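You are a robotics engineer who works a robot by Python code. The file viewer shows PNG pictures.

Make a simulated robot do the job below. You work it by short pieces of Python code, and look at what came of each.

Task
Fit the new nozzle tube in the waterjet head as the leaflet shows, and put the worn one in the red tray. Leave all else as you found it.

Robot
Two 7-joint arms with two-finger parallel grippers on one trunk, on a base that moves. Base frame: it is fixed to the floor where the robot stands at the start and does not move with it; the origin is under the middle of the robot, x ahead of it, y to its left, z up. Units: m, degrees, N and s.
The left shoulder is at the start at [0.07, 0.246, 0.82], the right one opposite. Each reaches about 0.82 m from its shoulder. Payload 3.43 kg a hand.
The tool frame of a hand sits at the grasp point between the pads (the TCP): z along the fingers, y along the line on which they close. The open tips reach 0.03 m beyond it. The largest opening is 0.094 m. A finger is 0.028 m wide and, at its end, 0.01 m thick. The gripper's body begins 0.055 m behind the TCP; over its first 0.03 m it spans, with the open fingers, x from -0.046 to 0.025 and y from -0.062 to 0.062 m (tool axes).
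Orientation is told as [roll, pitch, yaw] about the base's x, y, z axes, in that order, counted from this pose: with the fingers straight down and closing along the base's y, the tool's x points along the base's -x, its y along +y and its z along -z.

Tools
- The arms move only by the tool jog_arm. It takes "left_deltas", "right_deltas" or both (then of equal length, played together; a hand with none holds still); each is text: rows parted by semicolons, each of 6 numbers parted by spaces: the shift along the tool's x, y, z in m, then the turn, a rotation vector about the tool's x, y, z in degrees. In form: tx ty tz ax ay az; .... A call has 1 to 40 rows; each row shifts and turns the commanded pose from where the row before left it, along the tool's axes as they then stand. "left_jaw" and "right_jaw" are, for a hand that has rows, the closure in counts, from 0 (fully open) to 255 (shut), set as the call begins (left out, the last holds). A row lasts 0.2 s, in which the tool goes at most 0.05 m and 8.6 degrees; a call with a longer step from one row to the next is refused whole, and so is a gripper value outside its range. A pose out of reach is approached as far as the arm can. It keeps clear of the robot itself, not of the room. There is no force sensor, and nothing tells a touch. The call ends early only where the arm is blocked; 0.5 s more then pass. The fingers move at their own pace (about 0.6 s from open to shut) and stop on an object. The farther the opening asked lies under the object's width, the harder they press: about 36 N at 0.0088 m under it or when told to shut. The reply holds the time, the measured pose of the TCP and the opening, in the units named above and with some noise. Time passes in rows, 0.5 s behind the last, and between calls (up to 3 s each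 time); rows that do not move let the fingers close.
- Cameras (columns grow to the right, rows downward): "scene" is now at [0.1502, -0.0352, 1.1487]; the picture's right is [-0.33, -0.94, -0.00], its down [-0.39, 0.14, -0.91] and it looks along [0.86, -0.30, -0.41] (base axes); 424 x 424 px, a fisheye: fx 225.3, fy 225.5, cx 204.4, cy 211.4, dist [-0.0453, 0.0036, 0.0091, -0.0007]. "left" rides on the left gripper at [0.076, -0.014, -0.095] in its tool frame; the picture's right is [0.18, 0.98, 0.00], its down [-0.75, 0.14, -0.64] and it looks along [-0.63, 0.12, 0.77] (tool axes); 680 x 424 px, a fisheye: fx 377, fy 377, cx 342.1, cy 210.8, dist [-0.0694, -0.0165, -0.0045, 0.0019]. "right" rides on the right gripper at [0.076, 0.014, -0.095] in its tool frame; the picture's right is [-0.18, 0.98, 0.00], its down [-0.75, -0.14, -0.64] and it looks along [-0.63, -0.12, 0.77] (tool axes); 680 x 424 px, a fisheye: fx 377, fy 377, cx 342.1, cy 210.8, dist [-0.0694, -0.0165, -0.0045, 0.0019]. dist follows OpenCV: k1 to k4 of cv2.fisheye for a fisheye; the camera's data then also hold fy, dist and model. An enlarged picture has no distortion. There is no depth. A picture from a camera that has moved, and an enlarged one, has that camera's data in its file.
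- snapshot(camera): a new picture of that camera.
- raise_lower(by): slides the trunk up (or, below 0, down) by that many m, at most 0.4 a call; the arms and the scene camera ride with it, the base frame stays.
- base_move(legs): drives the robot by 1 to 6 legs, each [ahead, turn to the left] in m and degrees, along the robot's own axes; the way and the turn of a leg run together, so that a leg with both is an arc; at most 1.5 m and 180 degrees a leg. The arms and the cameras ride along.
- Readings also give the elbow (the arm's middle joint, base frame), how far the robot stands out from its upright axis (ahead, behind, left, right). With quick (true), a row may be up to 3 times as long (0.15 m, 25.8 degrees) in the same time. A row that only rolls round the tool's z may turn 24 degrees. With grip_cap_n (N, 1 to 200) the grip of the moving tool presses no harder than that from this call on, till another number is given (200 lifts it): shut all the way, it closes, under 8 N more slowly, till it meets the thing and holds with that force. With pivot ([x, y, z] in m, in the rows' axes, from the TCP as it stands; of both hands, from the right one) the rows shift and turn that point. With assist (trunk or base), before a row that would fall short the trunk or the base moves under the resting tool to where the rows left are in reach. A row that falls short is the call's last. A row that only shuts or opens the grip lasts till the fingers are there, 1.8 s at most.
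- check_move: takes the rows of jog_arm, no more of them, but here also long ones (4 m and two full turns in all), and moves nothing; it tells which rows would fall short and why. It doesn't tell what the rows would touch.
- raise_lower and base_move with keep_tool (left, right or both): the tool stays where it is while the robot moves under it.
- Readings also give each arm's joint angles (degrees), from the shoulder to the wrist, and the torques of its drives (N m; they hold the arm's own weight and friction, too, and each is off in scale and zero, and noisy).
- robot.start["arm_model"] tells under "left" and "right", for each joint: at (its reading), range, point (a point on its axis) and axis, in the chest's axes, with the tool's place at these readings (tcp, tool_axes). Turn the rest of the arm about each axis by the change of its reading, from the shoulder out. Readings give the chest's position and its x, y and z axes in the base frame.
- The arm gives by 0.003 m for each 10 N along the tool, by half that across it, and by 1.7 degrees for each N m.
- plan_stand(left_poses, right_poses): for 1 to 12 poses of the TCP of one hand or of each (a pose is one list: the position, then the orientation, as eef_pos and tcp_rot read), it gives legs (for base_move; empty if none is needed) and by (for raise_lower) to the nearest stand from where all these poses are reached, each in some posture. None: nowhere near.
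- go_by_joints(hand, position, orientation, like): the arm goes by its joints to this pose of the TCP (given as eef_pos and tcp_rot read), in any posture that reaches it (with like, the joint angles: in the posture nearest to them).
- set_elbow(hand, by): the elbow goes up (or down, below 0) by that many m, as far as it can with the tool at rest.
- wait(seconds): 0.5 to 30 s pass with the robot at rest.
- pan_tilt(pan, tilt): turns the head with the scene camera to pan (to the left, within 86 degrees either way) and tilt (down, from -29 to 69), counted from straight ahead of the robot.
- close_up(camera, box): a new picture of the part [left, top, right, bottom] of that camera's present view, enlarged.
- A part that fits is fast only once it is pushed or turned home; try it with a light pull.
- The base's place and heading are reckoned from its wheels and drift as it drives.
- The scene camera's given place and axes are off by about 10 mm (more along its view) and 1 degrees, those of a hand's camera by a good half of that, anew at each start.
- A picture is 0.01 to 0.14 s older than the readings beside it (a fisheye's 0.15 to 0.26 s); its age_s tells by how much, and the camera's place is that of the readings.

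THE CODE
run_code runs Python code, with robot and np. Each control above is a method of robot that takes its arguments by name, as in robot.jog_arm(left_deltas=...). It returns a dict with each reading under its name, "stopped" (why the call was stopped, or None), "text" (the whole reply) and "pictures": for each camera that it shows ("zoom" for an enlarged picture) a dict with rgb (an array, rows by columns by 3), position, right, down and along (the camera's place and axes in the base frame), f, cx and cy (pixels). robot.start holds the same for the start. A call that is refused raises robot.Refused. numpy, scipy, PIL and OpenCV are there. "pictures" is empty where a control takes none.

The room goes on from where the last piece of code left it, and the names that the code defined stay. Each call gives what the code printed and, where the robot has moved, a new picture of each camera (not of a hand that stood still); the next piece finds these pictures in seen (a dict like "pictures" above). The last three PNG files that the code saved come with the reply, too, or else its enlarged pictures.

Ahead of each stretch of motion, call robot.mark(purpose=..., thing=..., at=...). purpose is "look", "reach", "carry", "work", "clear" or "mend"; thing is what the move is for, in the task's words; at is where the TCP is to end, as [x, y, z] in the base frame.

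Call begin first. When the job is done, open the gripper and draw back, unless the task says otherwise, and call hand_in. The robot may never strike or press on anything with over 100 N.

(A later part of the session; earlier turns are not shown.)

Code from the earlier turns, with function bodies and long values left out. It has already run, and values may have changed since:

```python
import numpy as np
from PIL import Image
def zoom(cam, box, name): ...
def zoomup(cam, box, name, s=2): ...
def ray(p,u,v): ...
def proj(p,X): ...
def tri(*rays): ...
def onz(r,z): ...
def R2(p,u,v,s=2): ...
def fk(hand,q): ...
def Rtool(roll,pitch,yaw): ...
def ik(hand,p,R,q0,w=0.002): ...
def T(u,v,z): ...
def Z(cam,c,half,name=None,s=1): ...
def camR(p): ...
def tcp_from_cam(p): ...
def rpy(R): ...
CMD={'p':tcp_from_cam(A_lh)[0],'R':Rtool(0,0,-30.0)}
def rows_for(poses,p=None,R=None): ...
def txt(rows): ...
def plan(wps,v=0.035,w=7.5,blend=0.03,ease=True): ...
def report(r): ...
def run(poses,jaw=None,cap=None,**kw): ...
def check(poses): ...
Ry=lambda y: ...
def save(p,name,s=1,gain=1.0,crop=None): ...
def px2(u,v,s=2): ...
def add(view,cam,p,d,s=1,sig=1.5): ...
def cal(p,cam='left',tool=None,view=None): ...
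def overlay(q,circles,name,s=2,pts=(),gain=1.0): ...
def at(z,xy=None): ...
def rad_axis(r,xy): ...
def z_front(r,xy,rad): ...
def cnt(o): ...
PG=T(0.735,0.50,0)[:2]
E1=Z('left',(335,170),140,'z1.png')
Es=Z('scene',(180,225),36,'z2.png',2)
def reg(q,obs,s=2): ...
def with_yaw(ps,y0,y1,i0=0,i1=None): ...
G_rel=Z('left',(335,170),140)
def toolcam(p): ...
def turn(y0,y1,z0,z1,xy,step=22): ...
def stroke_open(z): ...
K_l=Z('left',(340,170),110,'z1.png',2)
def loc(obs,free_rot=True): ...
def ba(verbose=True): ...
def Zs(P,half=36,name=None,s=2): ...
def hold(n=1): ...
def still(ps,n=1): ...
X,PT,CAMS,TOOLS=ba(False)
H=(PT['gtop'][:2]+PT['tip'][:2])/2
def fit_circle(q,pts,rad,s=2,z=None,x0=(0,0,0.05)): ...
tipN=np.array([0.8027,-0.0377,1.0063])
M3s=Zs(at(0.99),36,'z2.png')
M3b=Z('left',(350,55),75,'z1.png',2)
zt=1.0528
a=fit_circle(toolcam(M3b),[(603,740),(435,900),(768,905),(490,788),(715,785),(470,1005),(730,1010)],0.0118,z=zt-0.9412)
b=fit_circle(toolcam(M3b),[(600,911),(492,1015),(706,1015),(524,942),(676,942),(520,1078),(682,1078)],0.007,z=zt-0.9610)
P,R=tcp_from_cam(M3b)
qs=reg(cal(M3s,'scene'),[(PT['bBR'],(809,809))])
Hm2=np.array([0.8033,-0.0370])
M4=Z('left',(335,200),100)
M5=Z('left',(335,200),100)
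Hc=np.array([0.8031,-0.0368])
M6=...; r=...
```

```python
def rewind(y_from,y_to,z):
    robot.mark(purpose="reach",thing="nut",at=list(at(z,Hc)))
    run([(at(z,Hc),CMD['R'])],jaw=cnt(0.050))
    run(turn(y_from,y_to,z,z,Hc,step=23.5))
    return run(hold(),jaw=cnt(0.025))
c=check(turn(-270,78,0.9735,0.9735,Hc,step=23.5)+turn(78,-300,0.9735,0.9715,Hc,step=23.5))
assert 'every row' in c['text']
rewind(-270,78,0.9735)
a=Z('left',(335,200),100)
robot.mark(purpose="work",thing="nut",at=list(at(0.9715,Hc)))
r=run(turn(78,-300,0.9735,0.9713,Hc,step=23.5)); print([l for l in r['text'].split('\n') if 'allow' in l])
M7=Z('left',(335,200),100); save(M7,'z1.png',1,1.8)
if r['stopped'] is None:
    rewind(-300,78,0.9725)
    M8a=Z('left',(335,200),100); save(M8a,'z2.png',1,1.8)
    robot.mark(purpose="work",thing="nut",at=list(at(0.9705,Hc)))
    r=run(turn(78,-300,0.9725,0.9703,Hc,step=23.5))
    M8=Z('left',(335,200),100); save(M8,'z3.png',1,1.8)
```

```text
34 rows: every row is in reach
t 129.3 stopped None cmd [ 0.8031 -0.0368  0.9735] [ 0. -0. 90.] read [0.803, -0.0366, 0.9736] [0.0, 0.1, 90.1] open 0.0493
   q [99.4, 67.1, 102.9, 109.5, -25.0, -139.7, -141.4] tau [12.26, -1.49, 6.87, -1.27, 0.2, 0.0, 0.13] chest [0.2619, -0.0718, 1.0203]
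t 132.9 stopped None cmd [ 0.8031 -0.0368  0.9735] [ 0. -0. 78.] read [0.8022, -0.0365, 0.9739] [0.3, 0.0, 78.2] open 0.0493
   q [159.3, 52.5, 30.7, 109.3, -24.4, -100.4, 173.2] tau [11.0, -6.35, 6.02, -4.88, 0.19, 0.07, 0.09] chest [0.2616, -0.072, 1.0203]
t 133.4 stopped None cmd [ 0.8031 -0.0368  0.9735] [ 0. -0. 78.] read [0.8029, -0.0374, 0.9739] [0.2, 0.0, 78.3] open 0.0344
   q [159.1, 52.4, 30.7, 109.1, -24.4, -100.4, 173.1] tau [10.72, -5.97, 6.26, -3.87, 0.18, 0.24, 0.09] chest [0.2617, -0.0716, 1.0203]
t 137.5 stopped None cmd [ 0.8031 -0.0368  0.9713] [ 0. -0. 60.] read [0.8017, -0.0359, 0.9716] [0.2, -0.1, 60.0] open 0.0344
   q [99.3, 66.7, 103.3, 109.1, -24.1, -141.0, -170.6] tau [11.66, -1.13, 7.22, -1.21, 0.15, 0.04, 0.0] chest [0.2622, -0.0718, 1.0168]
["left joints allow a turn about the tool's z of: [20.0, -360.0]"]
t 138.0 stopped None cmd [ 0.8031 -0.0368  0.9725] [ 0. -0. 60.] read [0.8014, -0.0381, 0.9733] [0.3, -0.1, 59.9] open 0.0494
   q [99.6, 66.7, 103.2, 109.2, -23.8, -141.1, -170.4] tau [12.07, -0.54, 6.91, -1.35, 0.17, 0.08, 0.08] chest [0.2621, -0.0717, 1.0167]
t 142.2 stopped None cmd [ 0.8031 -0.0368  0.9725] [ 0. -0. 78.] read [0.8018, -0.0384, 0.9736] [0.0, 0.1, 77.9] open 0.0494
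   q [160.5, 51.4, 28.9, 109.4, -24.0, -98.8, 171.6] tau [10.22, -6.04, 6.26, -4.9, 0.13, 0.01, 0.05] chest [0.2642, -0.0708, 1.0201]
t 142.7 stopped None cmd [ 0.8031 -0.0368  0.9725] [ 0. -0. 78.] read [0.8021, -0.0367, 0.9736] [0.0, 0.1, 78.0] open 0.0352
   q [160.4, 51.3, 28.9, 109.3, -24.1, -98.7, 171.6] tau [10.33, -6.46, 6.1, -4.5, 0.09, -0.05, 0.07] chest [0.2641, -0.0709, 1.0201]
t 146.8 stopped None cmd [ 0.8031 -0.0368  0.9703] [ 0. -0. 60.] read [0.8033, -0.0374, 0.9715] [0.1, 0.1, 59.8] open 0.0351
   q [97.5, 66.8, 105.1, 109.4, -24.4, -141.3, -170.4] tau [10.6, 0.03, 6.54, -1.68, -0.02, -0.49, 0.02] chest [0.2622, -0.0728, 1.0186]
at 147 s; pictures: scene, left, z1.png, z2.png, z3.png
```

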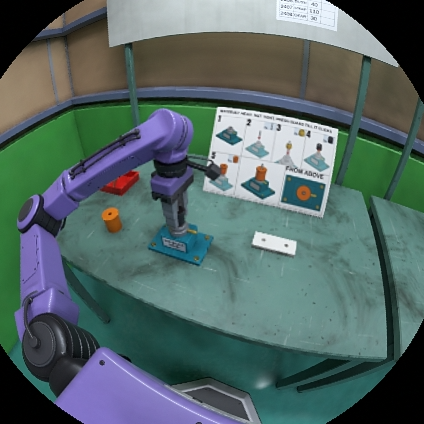

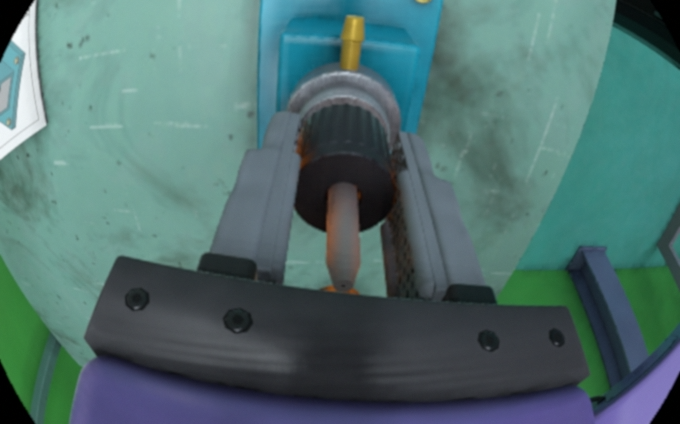

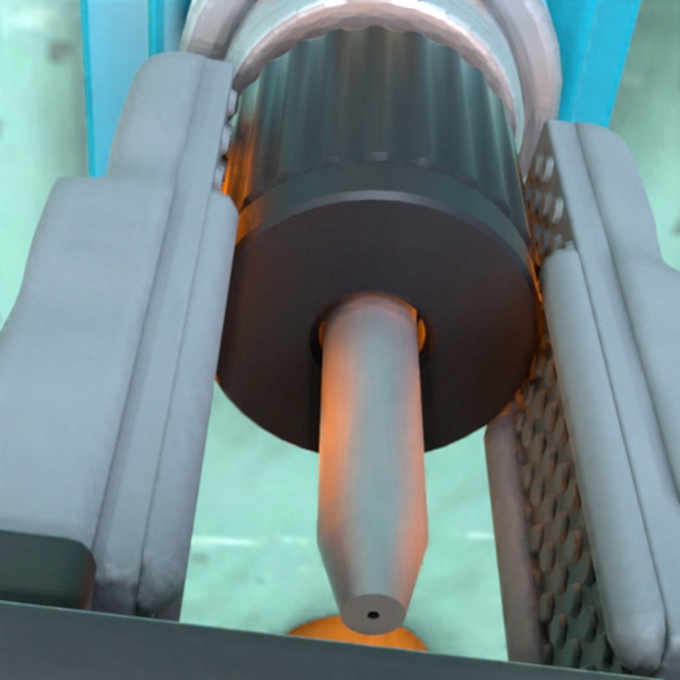

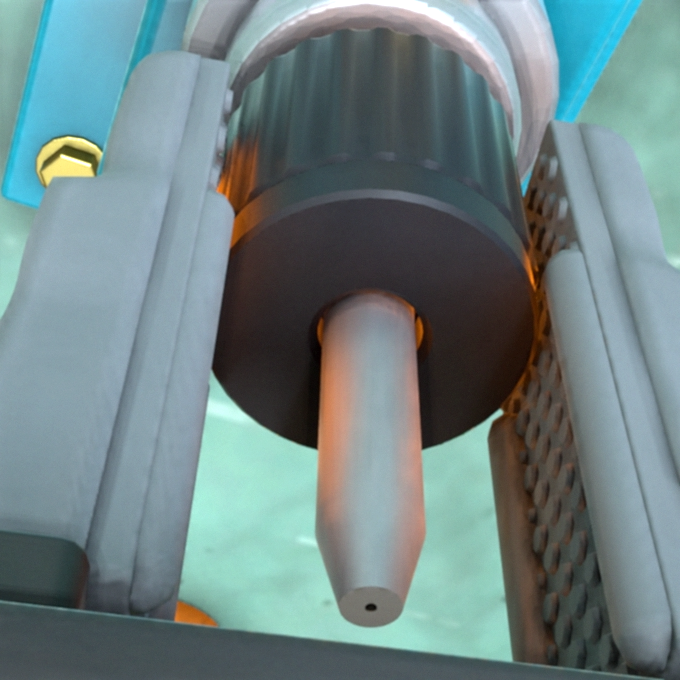

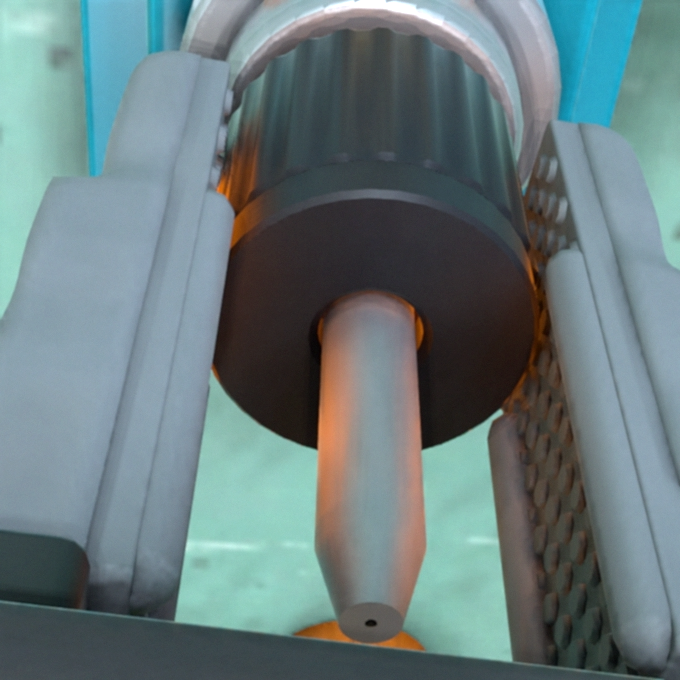

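```python
rewind(-300,78,0.9705)
M9a=Z('left',(335,200),100); save(M9a,'z1.png',1,1.8)
robot.mark(purpose="work",thing="nut",at=list(at(0.969,Hc)))
r=run(turn(78,-225,0.9705,0.9687,Hc,step=23))
yaw=-225; hist=[]
while yaw>-300:
    t7=r['left_joint torques'][6]; lag=(r['left_tcp_rot'][2]-yaw+180)%360-180; hist.append((yaw,t7,round(lag,2)))
    if abs(t7)>0.4 or lag>0.9: break
    r=run([(at(0.9686,Hc),Ry(yaw-12.5)),(at(0.9686,Hc),Ry(yaw-25))]); yaw-=25
print(hist,yaw)
M9=Z('left',(335,200),100); save(M9,'z2.png',1,1.8)
M9s=Z('scene',(180,215),36,'z3.png',2)
```

```text
t 147.5 stopped None cmd [ 0.8031 -0.0368  0.9705] [ 0. -0. 60.] read [0.8028, -0.0359, 0.9717] [0.1, 0.1, 59.7] open 0.0501
   q [97.6, 66.9, 105.0, 109.4, -24.3, -141.3, -170.5] tau [12.39, -1.18, 6.94, -1.18, 0.14, 0.07, 0.09] chest [0.2623, -0.0724, 1.0185]
t 151.6 stopped None cmd [ 0.8031 -0.0368  0.9705] [ 0. -0. 78.] read [0.8024, -0.0362, 0.9712] [0.2, 0.0, 78.1] open 0.0501
   q [159.6, 52.3, 29.9, 109.6, -24.7, -99.5, 172.6] tau [11.22, -6.69, 6.2, -4.62, 0.23, -0.04, 0.04] chest [0.2622, -0.0717, 1.0205]
t 152.2 stopped None cmd [ 0.8031 -0.0368  0.9705] [ 0. -0. 78.] read [0.803, -0.0362, 0.9714] [0.1, -0.1, 78.1] open 0.0349
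   q [159.6, 52.3, 29.9, 109.5, -24.8, -99.5, 172.6] tau [9.98, -6.5, 6.18, -4.07, 0.4, 0.14, 0.06] chest [0.2623, -0.0717, 1.0205]
t 155.7 stopped None cmd [ 0.8031 -0.0368  0.9687] [  0.  -0. 135.] read [0.8018, -0.0367, 0.9706] [0.1, -0.1, 135.1] open 0.0349
   q [111.2, 67.7, 88.7, 109.8, -27.5, -131.8, -102.8] tau [11.2, -2.69, 7.1, -1.99, 0.11, 0.03, -0.01] chest [0.262, -0.0706, 1.0194]
t 156.7 stopped None cmd [ 0.8031 -0.0368  0.9686] [  0.  -0. 110.] read [0.8021, -0.0365, 0.9705] [0.1, -0.1, 110.4] open 0.0349
   q [106.1, 67.6, 94.6, 109.8, -26.9, -134.8, -125.2] tau [11.19, -1.75, 7.42, -1.66, 0.14, -0.09, -0.13] chest [0.2619, -0.0706, 1.0195]
t 157.6 stopped None cmd [ 0.8031 -0.0368  0.9686] [ 0. -0. 85.] read [0.8032, -0.0367, 0.9687] [0.0, 0.0, 85.0] open 0.0345
   q [103.0, 67.5, 98.2, 109.9, -26.5, -136.8, -148.7] tau [11.48, -1.7, 7.0, -0.57, 0.41, 0.16, 0.04] chest [0.2625, -0.0707, 1.0195]
t 158.4 stopped None cmd [ 0.8031 -0.0368  0.9686] [ 0. -0. 60.] read [0.8034, -0.0369, 0.9686] [0.0, -0.1, 60.4] open 0.0352
   q [98.4, 66.9, 103.8, 109.6, -25.1, -140.4, -170.5] tau [11.06, -1.68, 7.24, -0.69, 0.61, 0.34, -0.2] chest [0.262, -0.0714, 1.0176]
[(-225, -0.01, 0.1), (-250, -0.13, 0.4), (-275, 0.04, 0.0)] -300
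at 158 s; pictures: scene, z1.png, z2.png, z3.png
```

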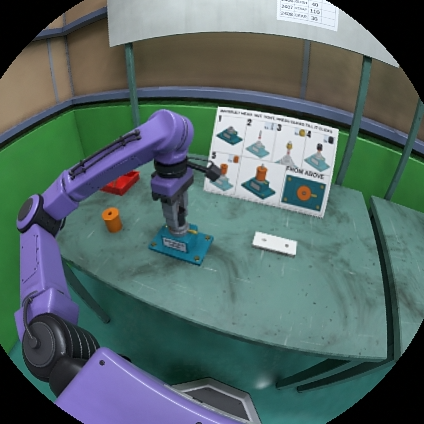

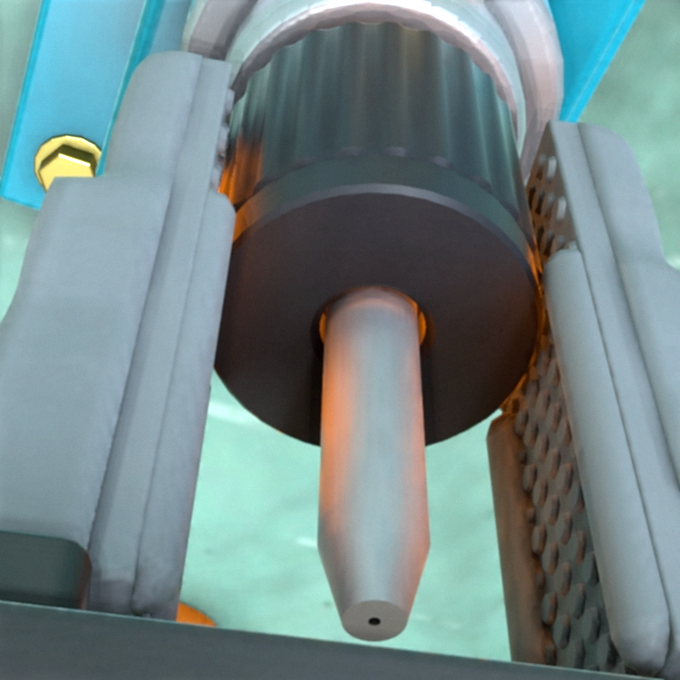

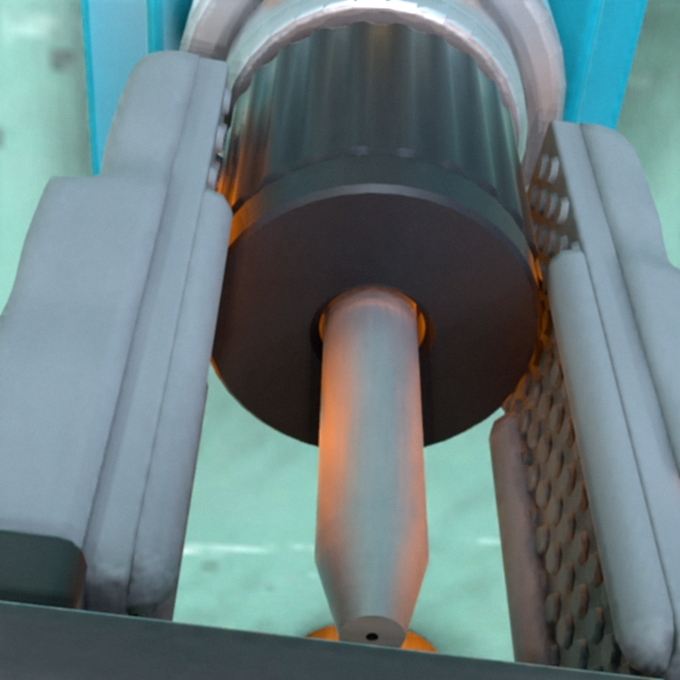

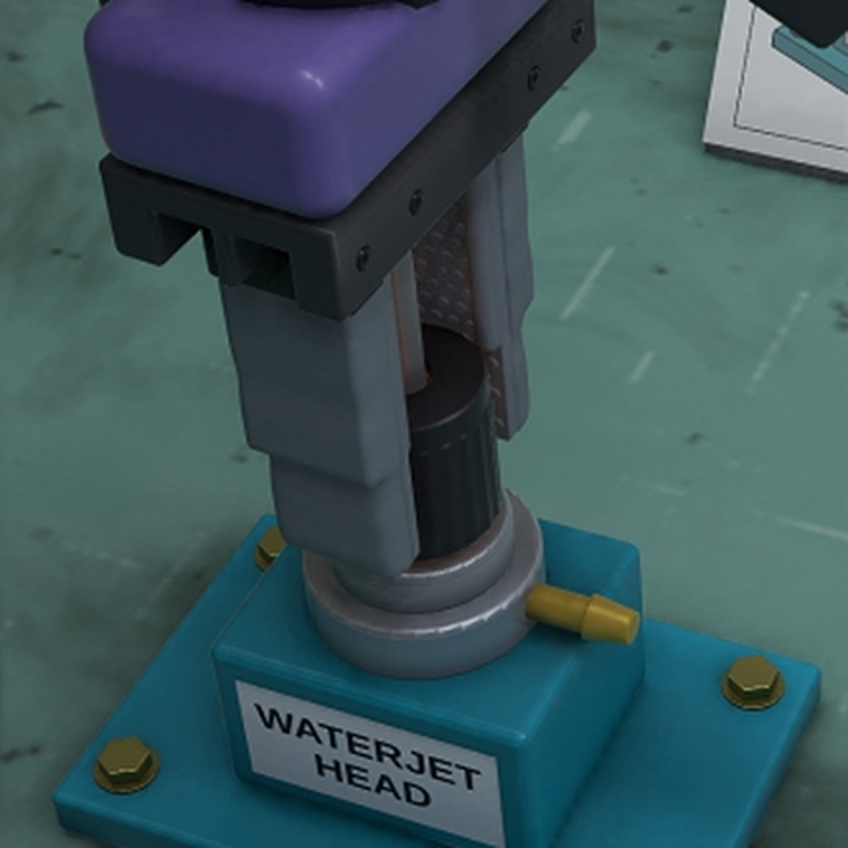

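```python
def orif(p,guess):
    g=np.asarray(p['rgb']).astype(float).mean(2); x,y=guess; w=g[y-9:y+10,x-11:x+12]; m=np.clip(np.median(w)*0.8-w,0,None)
    yy,xx=np.mgrid[y-9:y+10,x-11:x+12]; return np.array([(m*xx).sum(),(m*yy).sum()])/m.sum()
for n,p,g in [('M5',M5,(370,585)),('M6',M6,(370,599)),('M8a',M8a,(371,607)),('M8',M8,(371,623)),('M9a',M9a,(374,621)),('M9',M9,(372,636))]: print(n,orif(p,g))
c=check([(at(0.9686,Hc),Ry(-305)),(at(0.9686,Hc),Ry(-310))])
imgs=[M9]
for y in (-304,-308):
    r=run([(at(0.9686,Hc),Ry(y))]*2,jaw=255); imgs.append(Z('left',(335,200),100))
im=np.concatenate([np.clip(np.asarray(p['rgb'])[10:230,200:560]*2.2,0,255).astype(np.uint8) for p in [M9a]+imgs],axis=0)
Image.fromarray(im).resize((540,1320),Image.LANCZOS).save('z1.png')
```

```text
M5 [369.8274 585.1296]
M6 [369.6901 598.5713]
M8a [370.544  606.8799]
M8 [370.5464 622.7045]
M9a [373.9803 620.9373]
M9 [371.6018 636.3476]
2 rows: every row is in reach
t 159.1 stopped None cmd [ 0.8031 -0.0368  0.9686] [ 0. -0. 56.] read [0.8021, -0.0368, 0.971] [0.0, -0.1, 56.2] open 0.0348
   q [94.9, 66.4, 108.0, 109.5, -24.0, -143.1, -172.3] tau [11.39, -0.95, 7.27, -1.23, 0.17, -0.06, -0.07] chest [0.2623, -0.0704, 1.0185]
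t 159.7 stopped None cmd [ 0.8031 -0.0368  0.9686] [ 0. -0. 52.] read [0.8022, -0.0367, 0.971] [0.0, -0.2, 52.8] open 0.0346
   q [90.9, 65.8, 112.7, 109.5, -22.7, -146.3, -172.9] tau [11.61, -0.91, 7.27, -0.61, 0.36, -0.22, -0.37] chest [0.2622, -0.0705, 1.0185]
at 160 s; pictures: scene, left, z1.png
```

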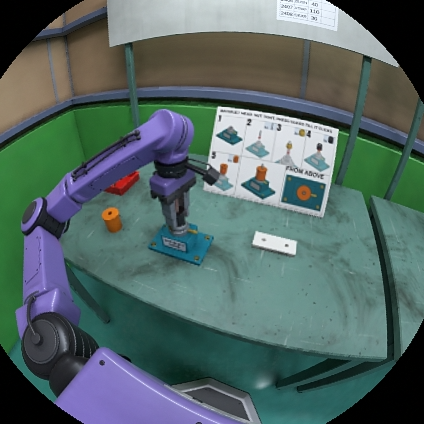

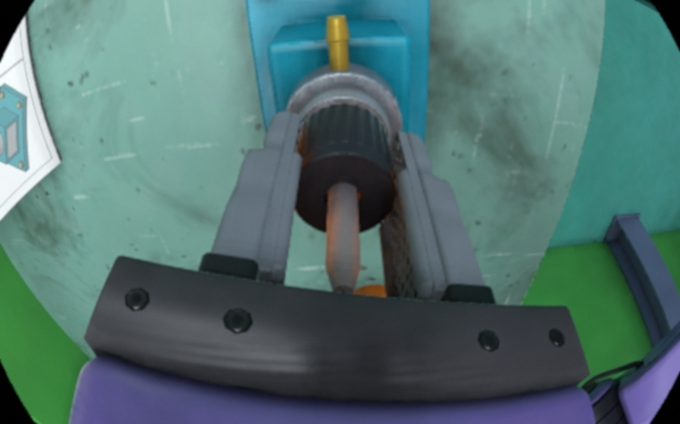

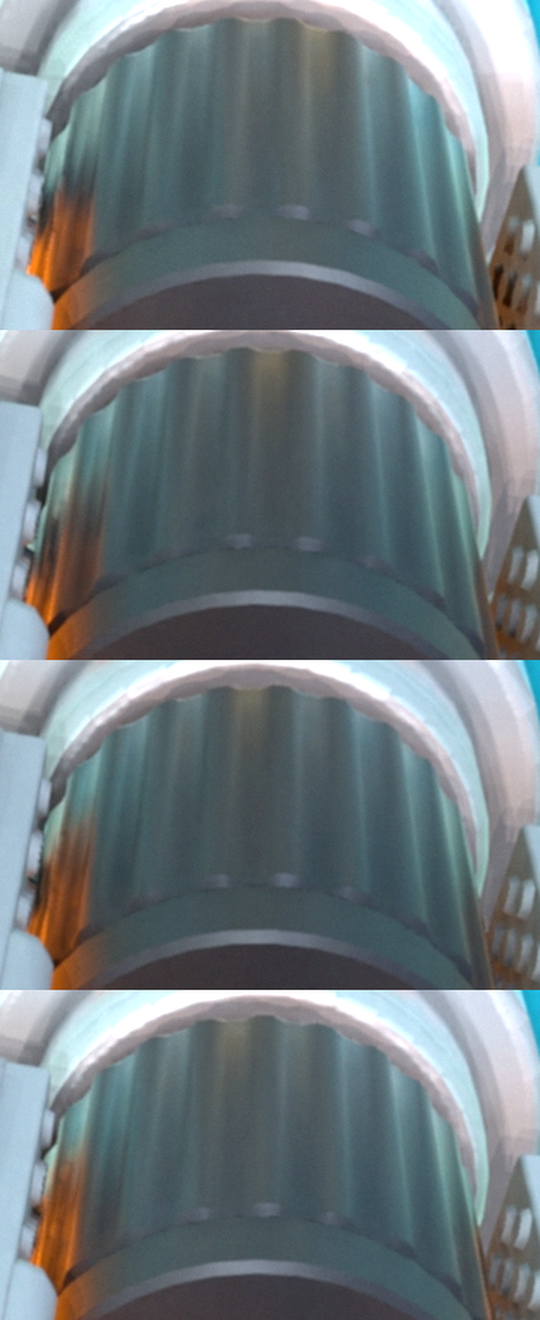

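```python
gi=fit_circle(toolcam(G_rel),[(362,378),(362,443),(320,411),(402,411)],0.007,s=1,z=0.006); print(gi)
Pg,Rg=tcp_from_cam(G_rel); PG2=(np.r_[PG,0]+np.array([0,-0.0005,0])+Rg@np.array([gi[0],gi[1],0]))[:2]; print(PG,PG2,Pg)
robot.mark(purpose="clear",thing="nut",at=list(at(1.055,Hc)))
r=run([(at(0.9700,Hc),Ry(-307.5))],jaw=cnt(0.072))
ZGG=0.9115
ps=plan([(at(1.058,Hc),Ry(-30)),(at(1.055,Hc+(PG2-Hc)*0.35),Ry(-30)),(at(0.965,PG2),Ry(-30)),(at(ZGG,PG2),Ry(-30))],v=0.03,blend=0.018)
ps=still(with_yaw(ps,-307.5,-210,0,len(ps)),2)
for p,R in ps: print(p,rpy(R).round(0)[2],np.linalg.norm(p[:2]-H).round(3),np.linalg.norm(p[:2]-PG2).round(3))
c=check(ps)
assert 'every row' in c['text']
robot.mark(purpose="reach",thing="guard",at=list(at(ZGG,PG2)))
r=run(ps)
G1=Z('left',(335,170),140,'z1.png')
Es2=Z('scene',(180,225),36,'z2.png',2); save(Es,'z3.png',2)
```

```text
[-0.0006 -0.0002  0.0067]
[0.8719 0.1731] [0.8724 0.1721] [0.8698 0.1727 0.9113]
t 160.5 stopped None cmd [ 0.8031 -0.0368  0.97  ] [ 0.  -0.  52.5] read [0.8022, -0.0373, 0.9705] [-0.1, -0.1, 52.4] open 0.0712
   q [91.2, 65.8, 112.6, 109.5, -22.2, -146.6, -173.1] tau [12.18, -0.37, 7.23, -0.81, 0.15, 0.07, 0.02] chest [0.2624, -0.0705, 1.0185]
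max yaw step 4.431818181818182
[ 0.8031 -0.0368  0.9739] 55.0 0.001 0.22
[ 0.8031 -0.0368  0.9817] 59.0 0.001 0.22
[ 0.8031 -0.0368  0.9894] 64.0 0.001 0.22
[ 0.8031 -0.0368  0.9972] 68.0 0.001 0.22
[ 0.8031 -0.0368  1.005 ] 72.0 0.001 0.22
[ 0.8031 -0.0368  1.0128] 77.0 0.001 0.22
[ 0.8031 -0.0368  1.0205] 81.0 0.001 0.22
[ 0.8031 -0.0368  1.0283] 86.0 0.001 0.22
[ 0.8031 -0.0368  1.0361] 90.0 0.001 0.22
[ 0.8031 -0.0368  1.0438] 95.0 0.001 0.22
[ 0.8031 -0.0368  1.0516] 99.0 0.001 0.22
[ 0.8055 -0.0297  1.0571] 103.0 0.008 0.213
[ 0.8139 -0.0042  1.0567] 108.0 0.035 0.186
[0.8231 0.0234 1.0554] 112.0 0.064 0.157
[0.8315 0.0488 1.0467] 117.0 0.091 0.13
[0.8393 0.0722 1.0312] 121.0 0.116 0.105
[0.847  0.0956 1.0157] 126.0 0.14 0.081
[0.8548 0.1191 1.0001] 130.0 0.165 0.056
[0.8626 0.1425 0.9846] 134.0 0.19 0.031
[0.87   0.1647 0.9684] 139.0 0.213 0.008
[0.8724 0.1721 0.9436] 143.0 0.221 0.0
[0.8724 0.1721 0.9217] 148.0 0.221 0.0
[0.8724 0.1721 0.9115] 150.0 0.221 0.0
[0.8724 0.1721 0.9115] 150.0 0.221 0.0
[0.8724 0.1721 0.9115] 150.0 0.221 0.0
25 rows: every row is in reach
t 165.6 stopped None cmd [0.8724 0.1721 0.9115] [ -0.  -0. 150.] read [0.8721, 0.1718, 0.9142] [-0.1, 0.0, 149.9] open 0.0712
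   q [130.9, 94.0, 64.6, 102.3, -39.8, -133.8, -121.5] tau [7.67, -8.14, 7.73, -0.44, 0.22, -0.03, 0.11] chest [0.2628, -0.0721, 1.0181]
at 166 s; pictures: scene, left, z1.png, z2.png, z3.png
```

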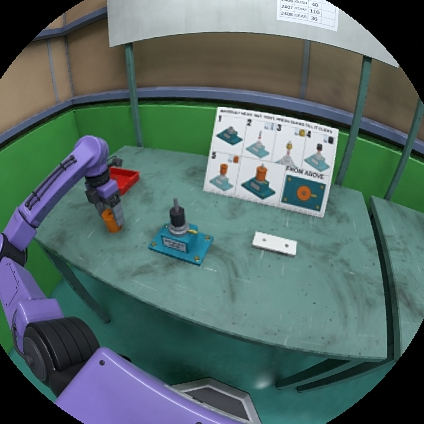

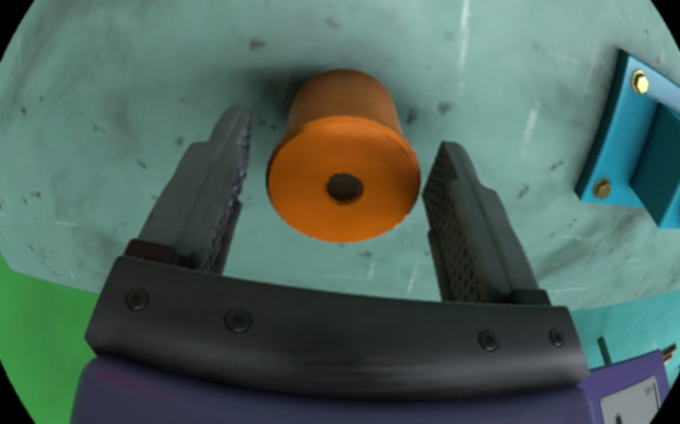

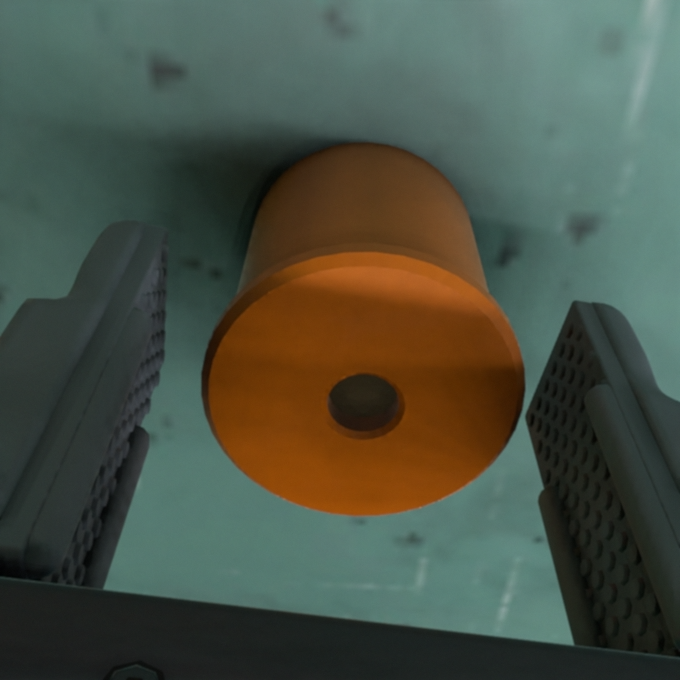

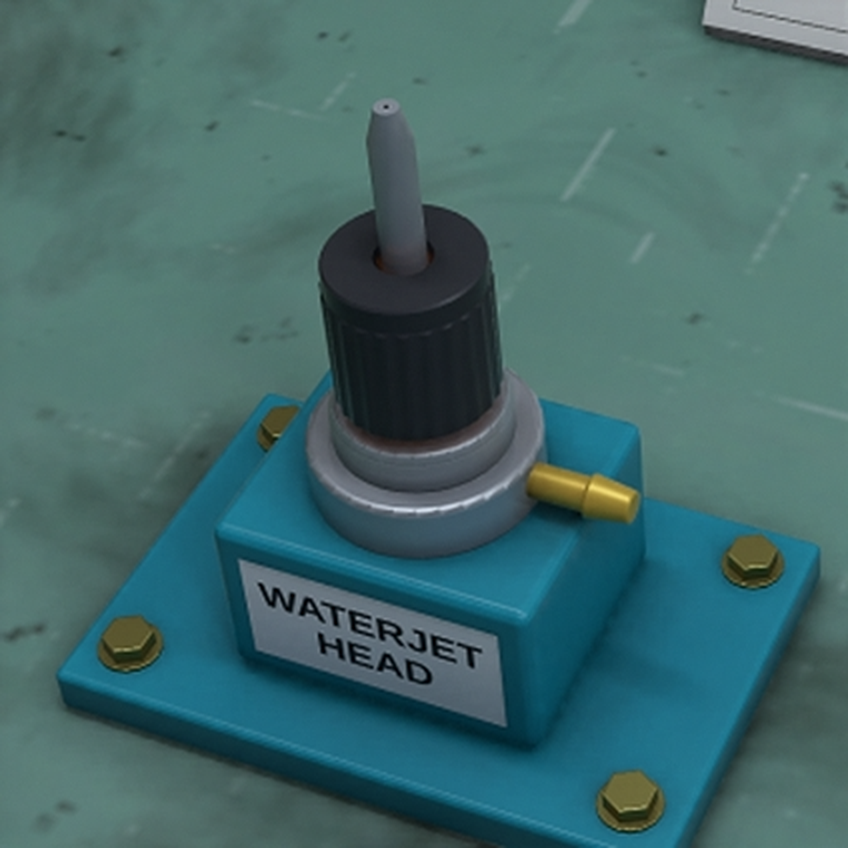

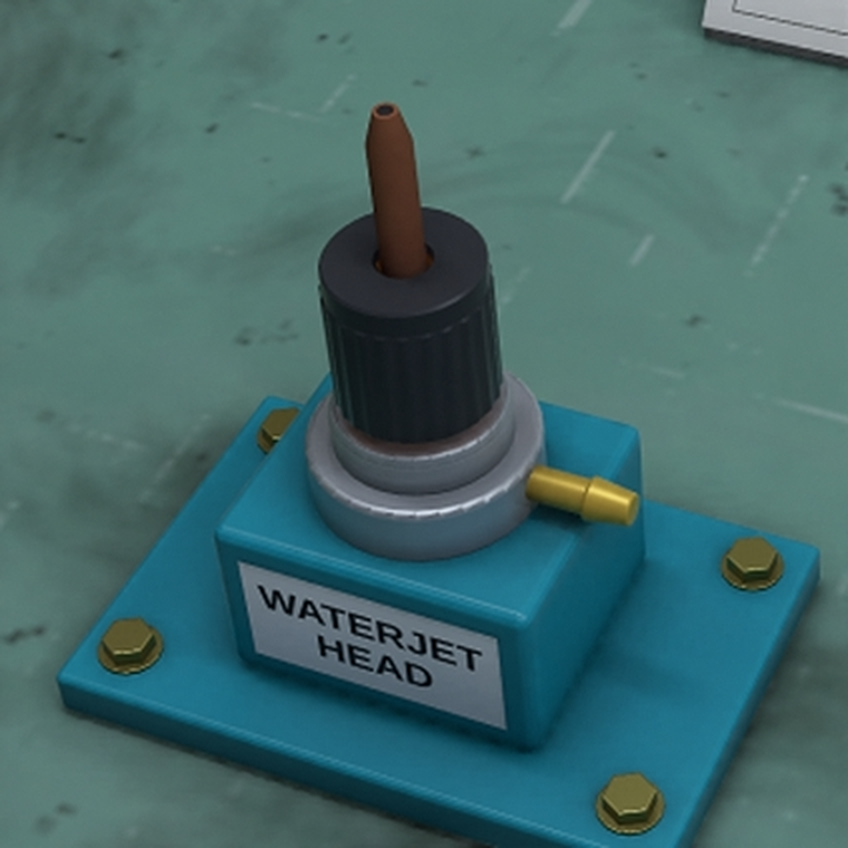

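```python
Yg=-210
r=run(hold(),jaw=cnt(0.043))
G2=Z('left',(335,200),110)
Hg=np.array([0.8031,-0.0369])
ps=still(plan([(at(0.99,PG2),Ry(Yg)),(at(1.095,Hg+(PG2-Hg)*0.33),Ry(Yg)),(at(1.095,Hg),Ry(Yg)),(at(1.062,Hg),Ry(Yg))],v=0.033,blend=0.018),2)
for p,R in ps: print(p,np.linalg.norm(p[:2]-H).round(3),'bottom',(p[2]-0.063).round(3))
c=check(ps); assert 'every row' in c['text']
robot.mark(purpose="carry",thing="guard",at=list(at(0.982,Hg)))
r=run(ps)
G3=Z('left',(345,125),125,'z1.png',2)
G3s=Zs(at(0.99),40,'z2.png')
```

```text
t 166.2 stopped None cmd [0.8724 0.1721 0.9115] [ -0.  -0. 150.] read [0.8724, 0.1719, 0.9147] [0.0, -0.1, 149.9] open 0.0524
   q [130.9, 93.9, 64.6, 102.2, -39.6, -134.0, -121.4] tau [8.21, -9.15, 7.76, -0.13, 0.12, 0.07, 0.09] chest [0.2628, -0.0721, 1.018]
[0.8724 0.1721 0.9272] 0.221 bottom 0.864
[0.8724 0.1721 0.9587] 0.221 bottom 0.896
[0.8712 0.1685 0.9883] 0.217 bottom 0.925
[0.8643 0.1476 1.0084] 0.195 bottom 0.945
[0.8562 0.1232 1.0266] 0.169 bottom 0.964
[0.8481 0.0989 1.0449] 0.144 bottom 0.982
[0.8401 0.0745 1.0632] 0.118 bottom 1.0
[0.832  0.0502 1.0814] 0.092 bottom 1.018
[0.8234 0.0242 1.0942] 0.065 bottom 1.031
[ 0.8135 -0.0055  1.095 ] 0.034 bottom 1.032
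[ 0.8047 -0.0322  1.0917] 0.006 bottom 1.029
[ 0.8031 -0.0369  1.073 ] 0.001 bottom 1.01
[ 0.8031 -0.0369  1.062 ] 0.001 bottom 0.999
[ 0.8031 -0.0369  1.062 ] 0.001 bottom 0.999
[ 0.8031 -0.0369  1.062 ] 0.001 bottom 0.999
15 rows: every row is in reach
t 169.6 stopped None cmd [ 0.8031 -0.0369  1.062 ] [ -0.  -0. 150.] read [0.803, -0.0368, 1.0634] [0.0, -0.1, 149.9] open 0.0524
   q [139.6, 59.0, 67.7, 99.3, -11.0, -136.3, -89.3] tau [11.14, -5.75, 6.83, -3.43, 0.03, 0.12, 0.06] chest [0.2629, -0.072, 1.0186]
at 170 s; pictures: scene, left, z1.png, z2.png
```

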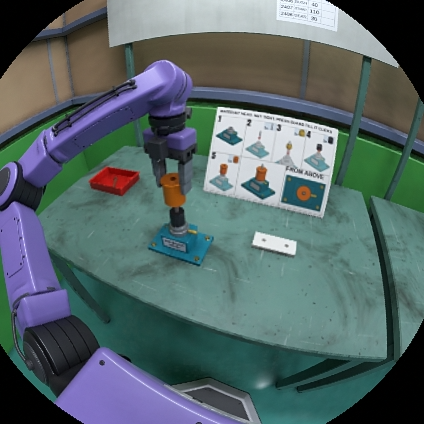

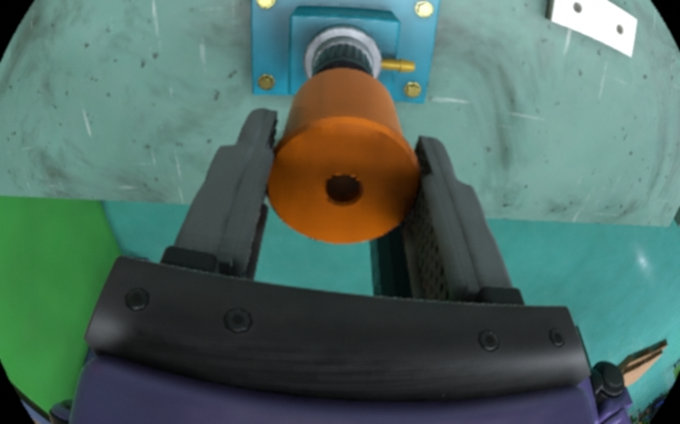

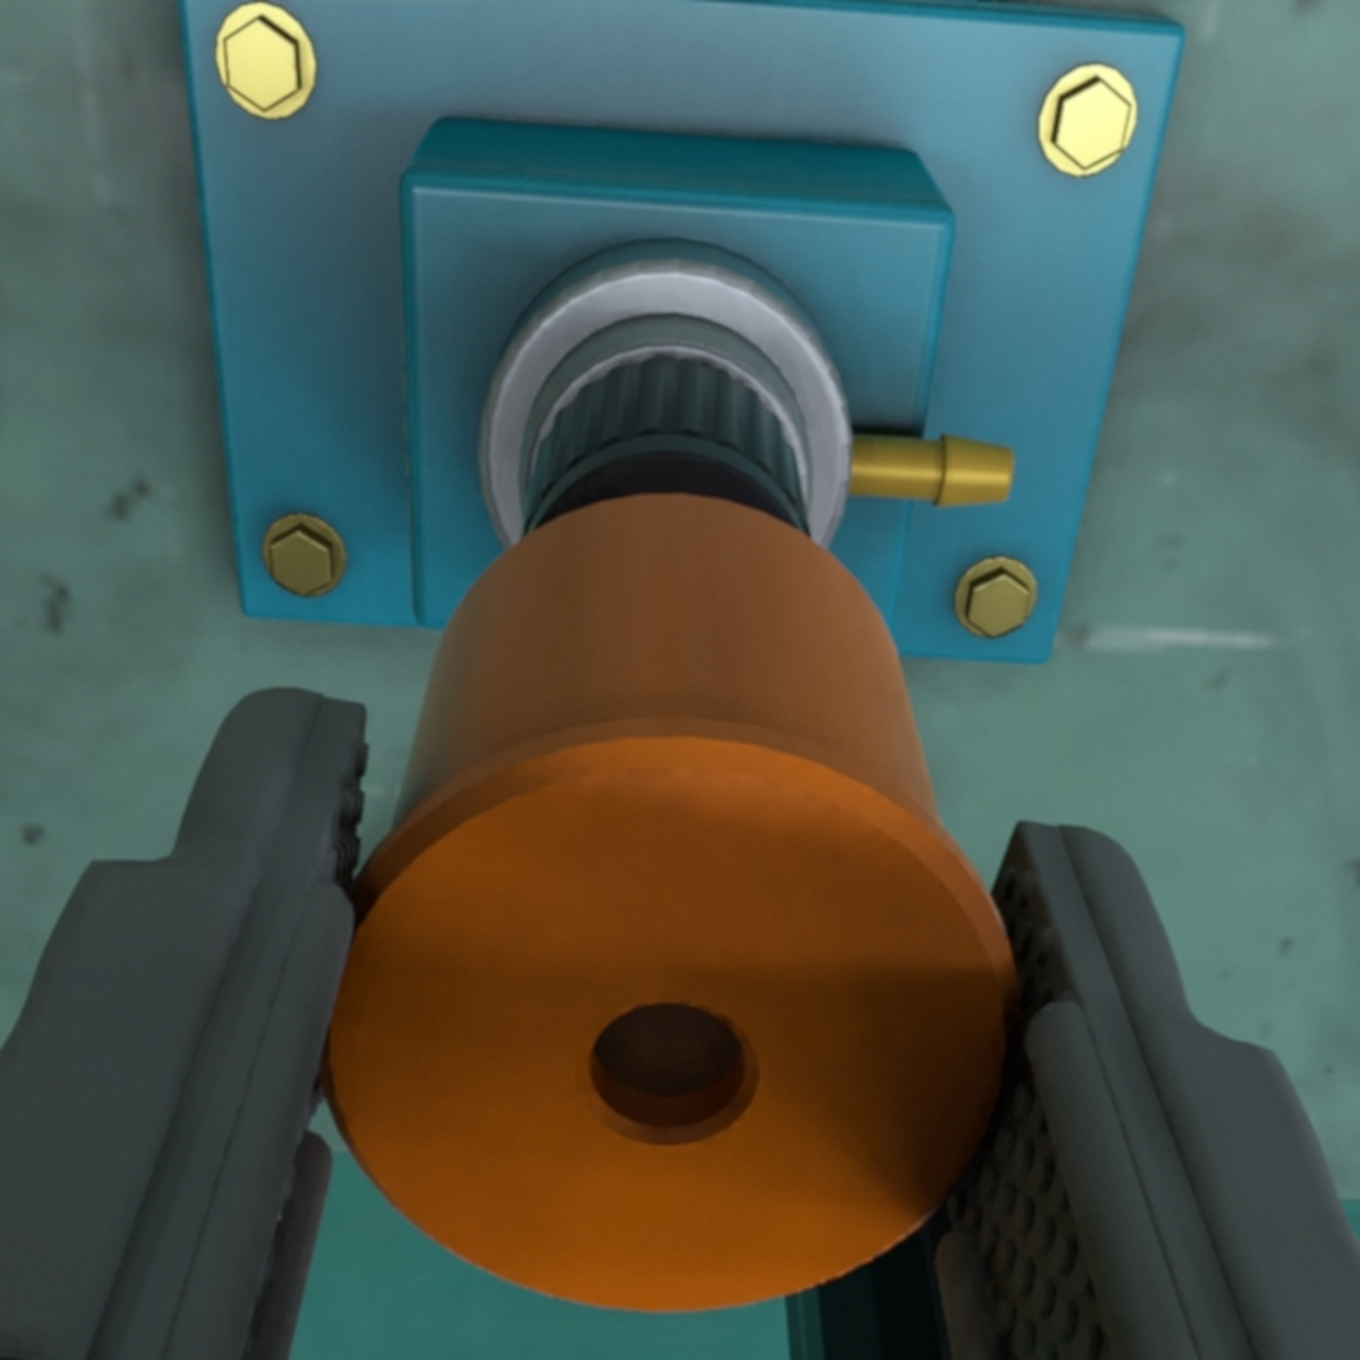

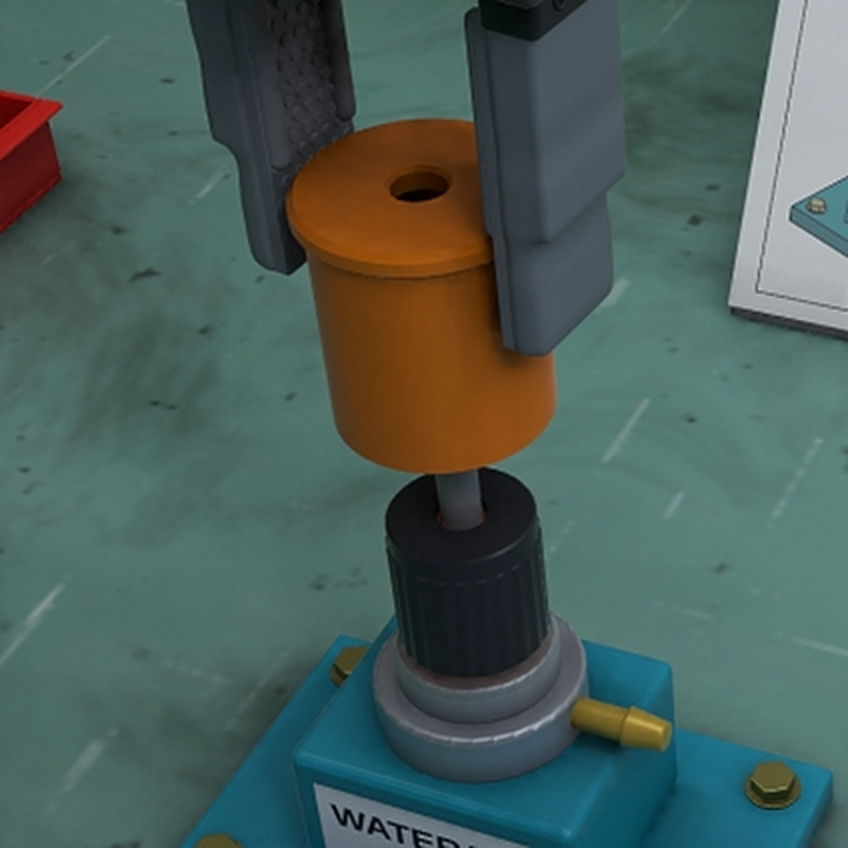

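```python
TG=loc([(G3,{'bBL':(261,66),'bBR':(1093,124),'bFL':(301,561),'bFR':(997,606)},2)])
print('axis in tool at nut top',TG[1].T@(at(0.9686)-TG[0]),'at tip',TG[1].T@(tipN-TG[0]))
zg=0.0075
print('hole',fit_circle(toolcam(G3),[(672,1000),(672,1145),(586,1075),(759,1075)],0.007,z=zg))
print('flange',fit_circle(toolcam(G3),[(672,737),(670,1311),(319,1070),(1017,1010),(440,815),(900,815),(440,1245),(900,1250)],0.027,z=zg+0.002))
print('bottom',fit_circle(toolcam(G3),[(675,493),(560,516),(790,524),(480,575),(860,585)],0.0245,z=zg+0.0555))
print('orig bottom (D0)',fit_circle(toolcam(K_l if False else E1),[(360,142),(310,153),(410,155),(272,184),(448,186)],0.0245,s=1,z=0.0615))
qs=reg(cal(G3s,'scene'),[(PT['bBR'],(773,777))])
for uv in [(332,400),(555,380),(312,280),(420,184),(386,515),(538,505)]: print(uv,rad_axis(R2(qs,*uv),H))
```

```text
loc [ 0.8029 -0.038   1.0649] [ -0.13  -0.09 149.95] shift [-0.3 -1.   1.6] cost 1.8
axis in tool at nut top [-0.0005 -0.0001  0.0963] at tip [-0.0002 -0.      0.0586]
hole [-0.001   0.0005  0.0068]
flange [-0.0018  0.0004  0.0271]
bottom [-0.0003 -0.0001  0.0242]
orig bottom (D0) [ 0.0006 -0.0008  0.0233]
reg [-0.1983 -0.9939]
(332, 400) (np.float64(0.024376127674166442), np.float64(1.004972622718316))
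(555, 380) (np.float64(0.024102264025269736), np.float64(1.0034724903491297))
(312, 280) (np.float64(0.024442538444235957), np.float64(1.0364021938895307))
(420, 184) (np.float64(7.044809287469674e-05), np.float64(1.0558278466702384))
(386, 515) (np.float64(0.016617088882786398), np.float64(0.9702974549218764))
(538, 505) (np.float64(0.017871103638725586), np.float64(0.9679208230208873))
at 170 s; pictures: none, as the robot has not moved
```

```python
Hg2=Hg+np.array([0.0,0.0003])
r=run([(at(z,Hg2),Ry(Yg)) for z in (1.054,1.043,1.034,1.026,1.018,1.011,1.004,0.997,0.992,0.990)])
G4=Z('left',(335,200),110,'z1.png')
G4s=Z('scene',(180,215),40,'z2.png',2)
```

```text
t 172.0 stopped None cmd [ 0.8031 -0.0366  0.99  ] [ -0.  -0. 150.] read [0.8025, -0.0359, 0.9919] [0.0, 0.0, 149.9] open 0.0524
   q [130.1, 65.2, 70.3, 107.7, -24.5, -126.6, -93.5] tau [11.33, -4.09, 7.4, -2.42, 0.07, 0.03, 0.07] chest [0.2627, -0.0721, 1.0186]
at 172 s; pictures: scene, left, z1.png, z2.png
```

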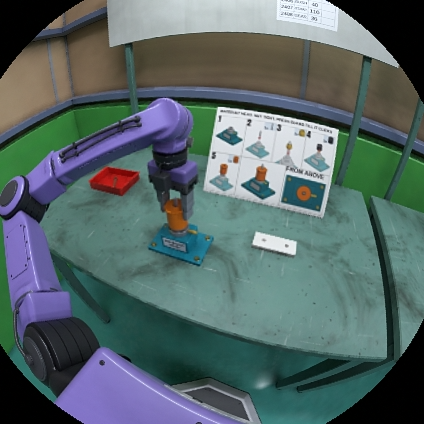

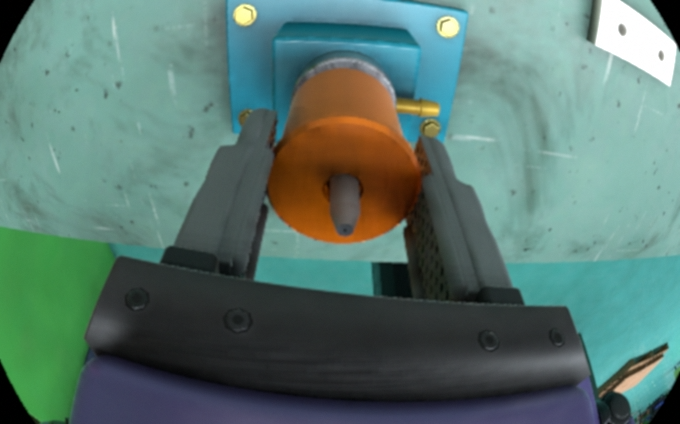

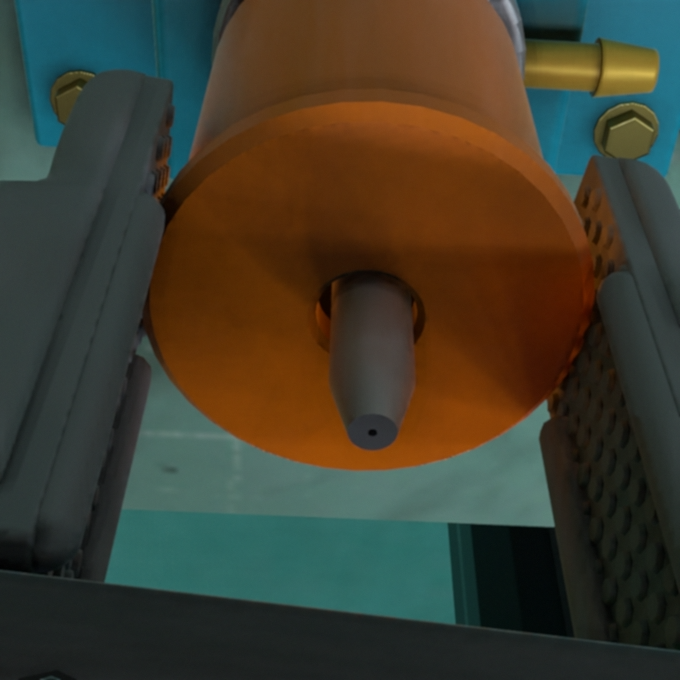

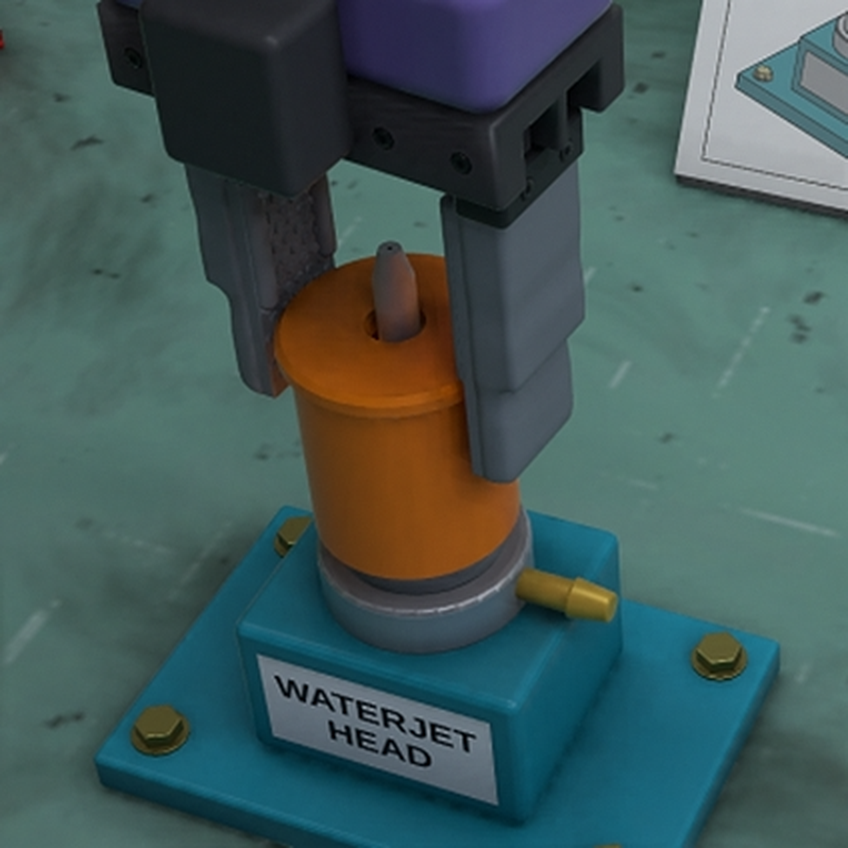

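```python
Hg3=Hg+np.array([0.0,-0.0002])
robot.mark(purpose="work",thing="guard",at=list(at(0.9825,Hg3)))
r=run([(at(z,Hg3),Ry(Yg)) for z in (0.987,0.984,0.981,0.978,0.9755,0.9755)])
G5=Z('left',(335,200),110,'z1.png')
G5s=Z('scene',(180,215),40,'z2.png',2)
```

```text
t 173.3 stopped None cmd [ 0.8031 -0.0371  0.9755] [ -0.  -0. 150.] read [0.8031, -0.0377, 0.9829] [-0.1, 0.3, 149.8] open 0.0524
   q [129.0, 65.5, 70.2, 108.5, -26.6, -124.8, -94.4] tau [6.07, -3.95, 2.87, 0.4, 0.85, 0.64, 0.08] chest [0.2619, -0.0713, 1.0194]
at 173 s; pictures: scene, left, z1.png, z2.png
```

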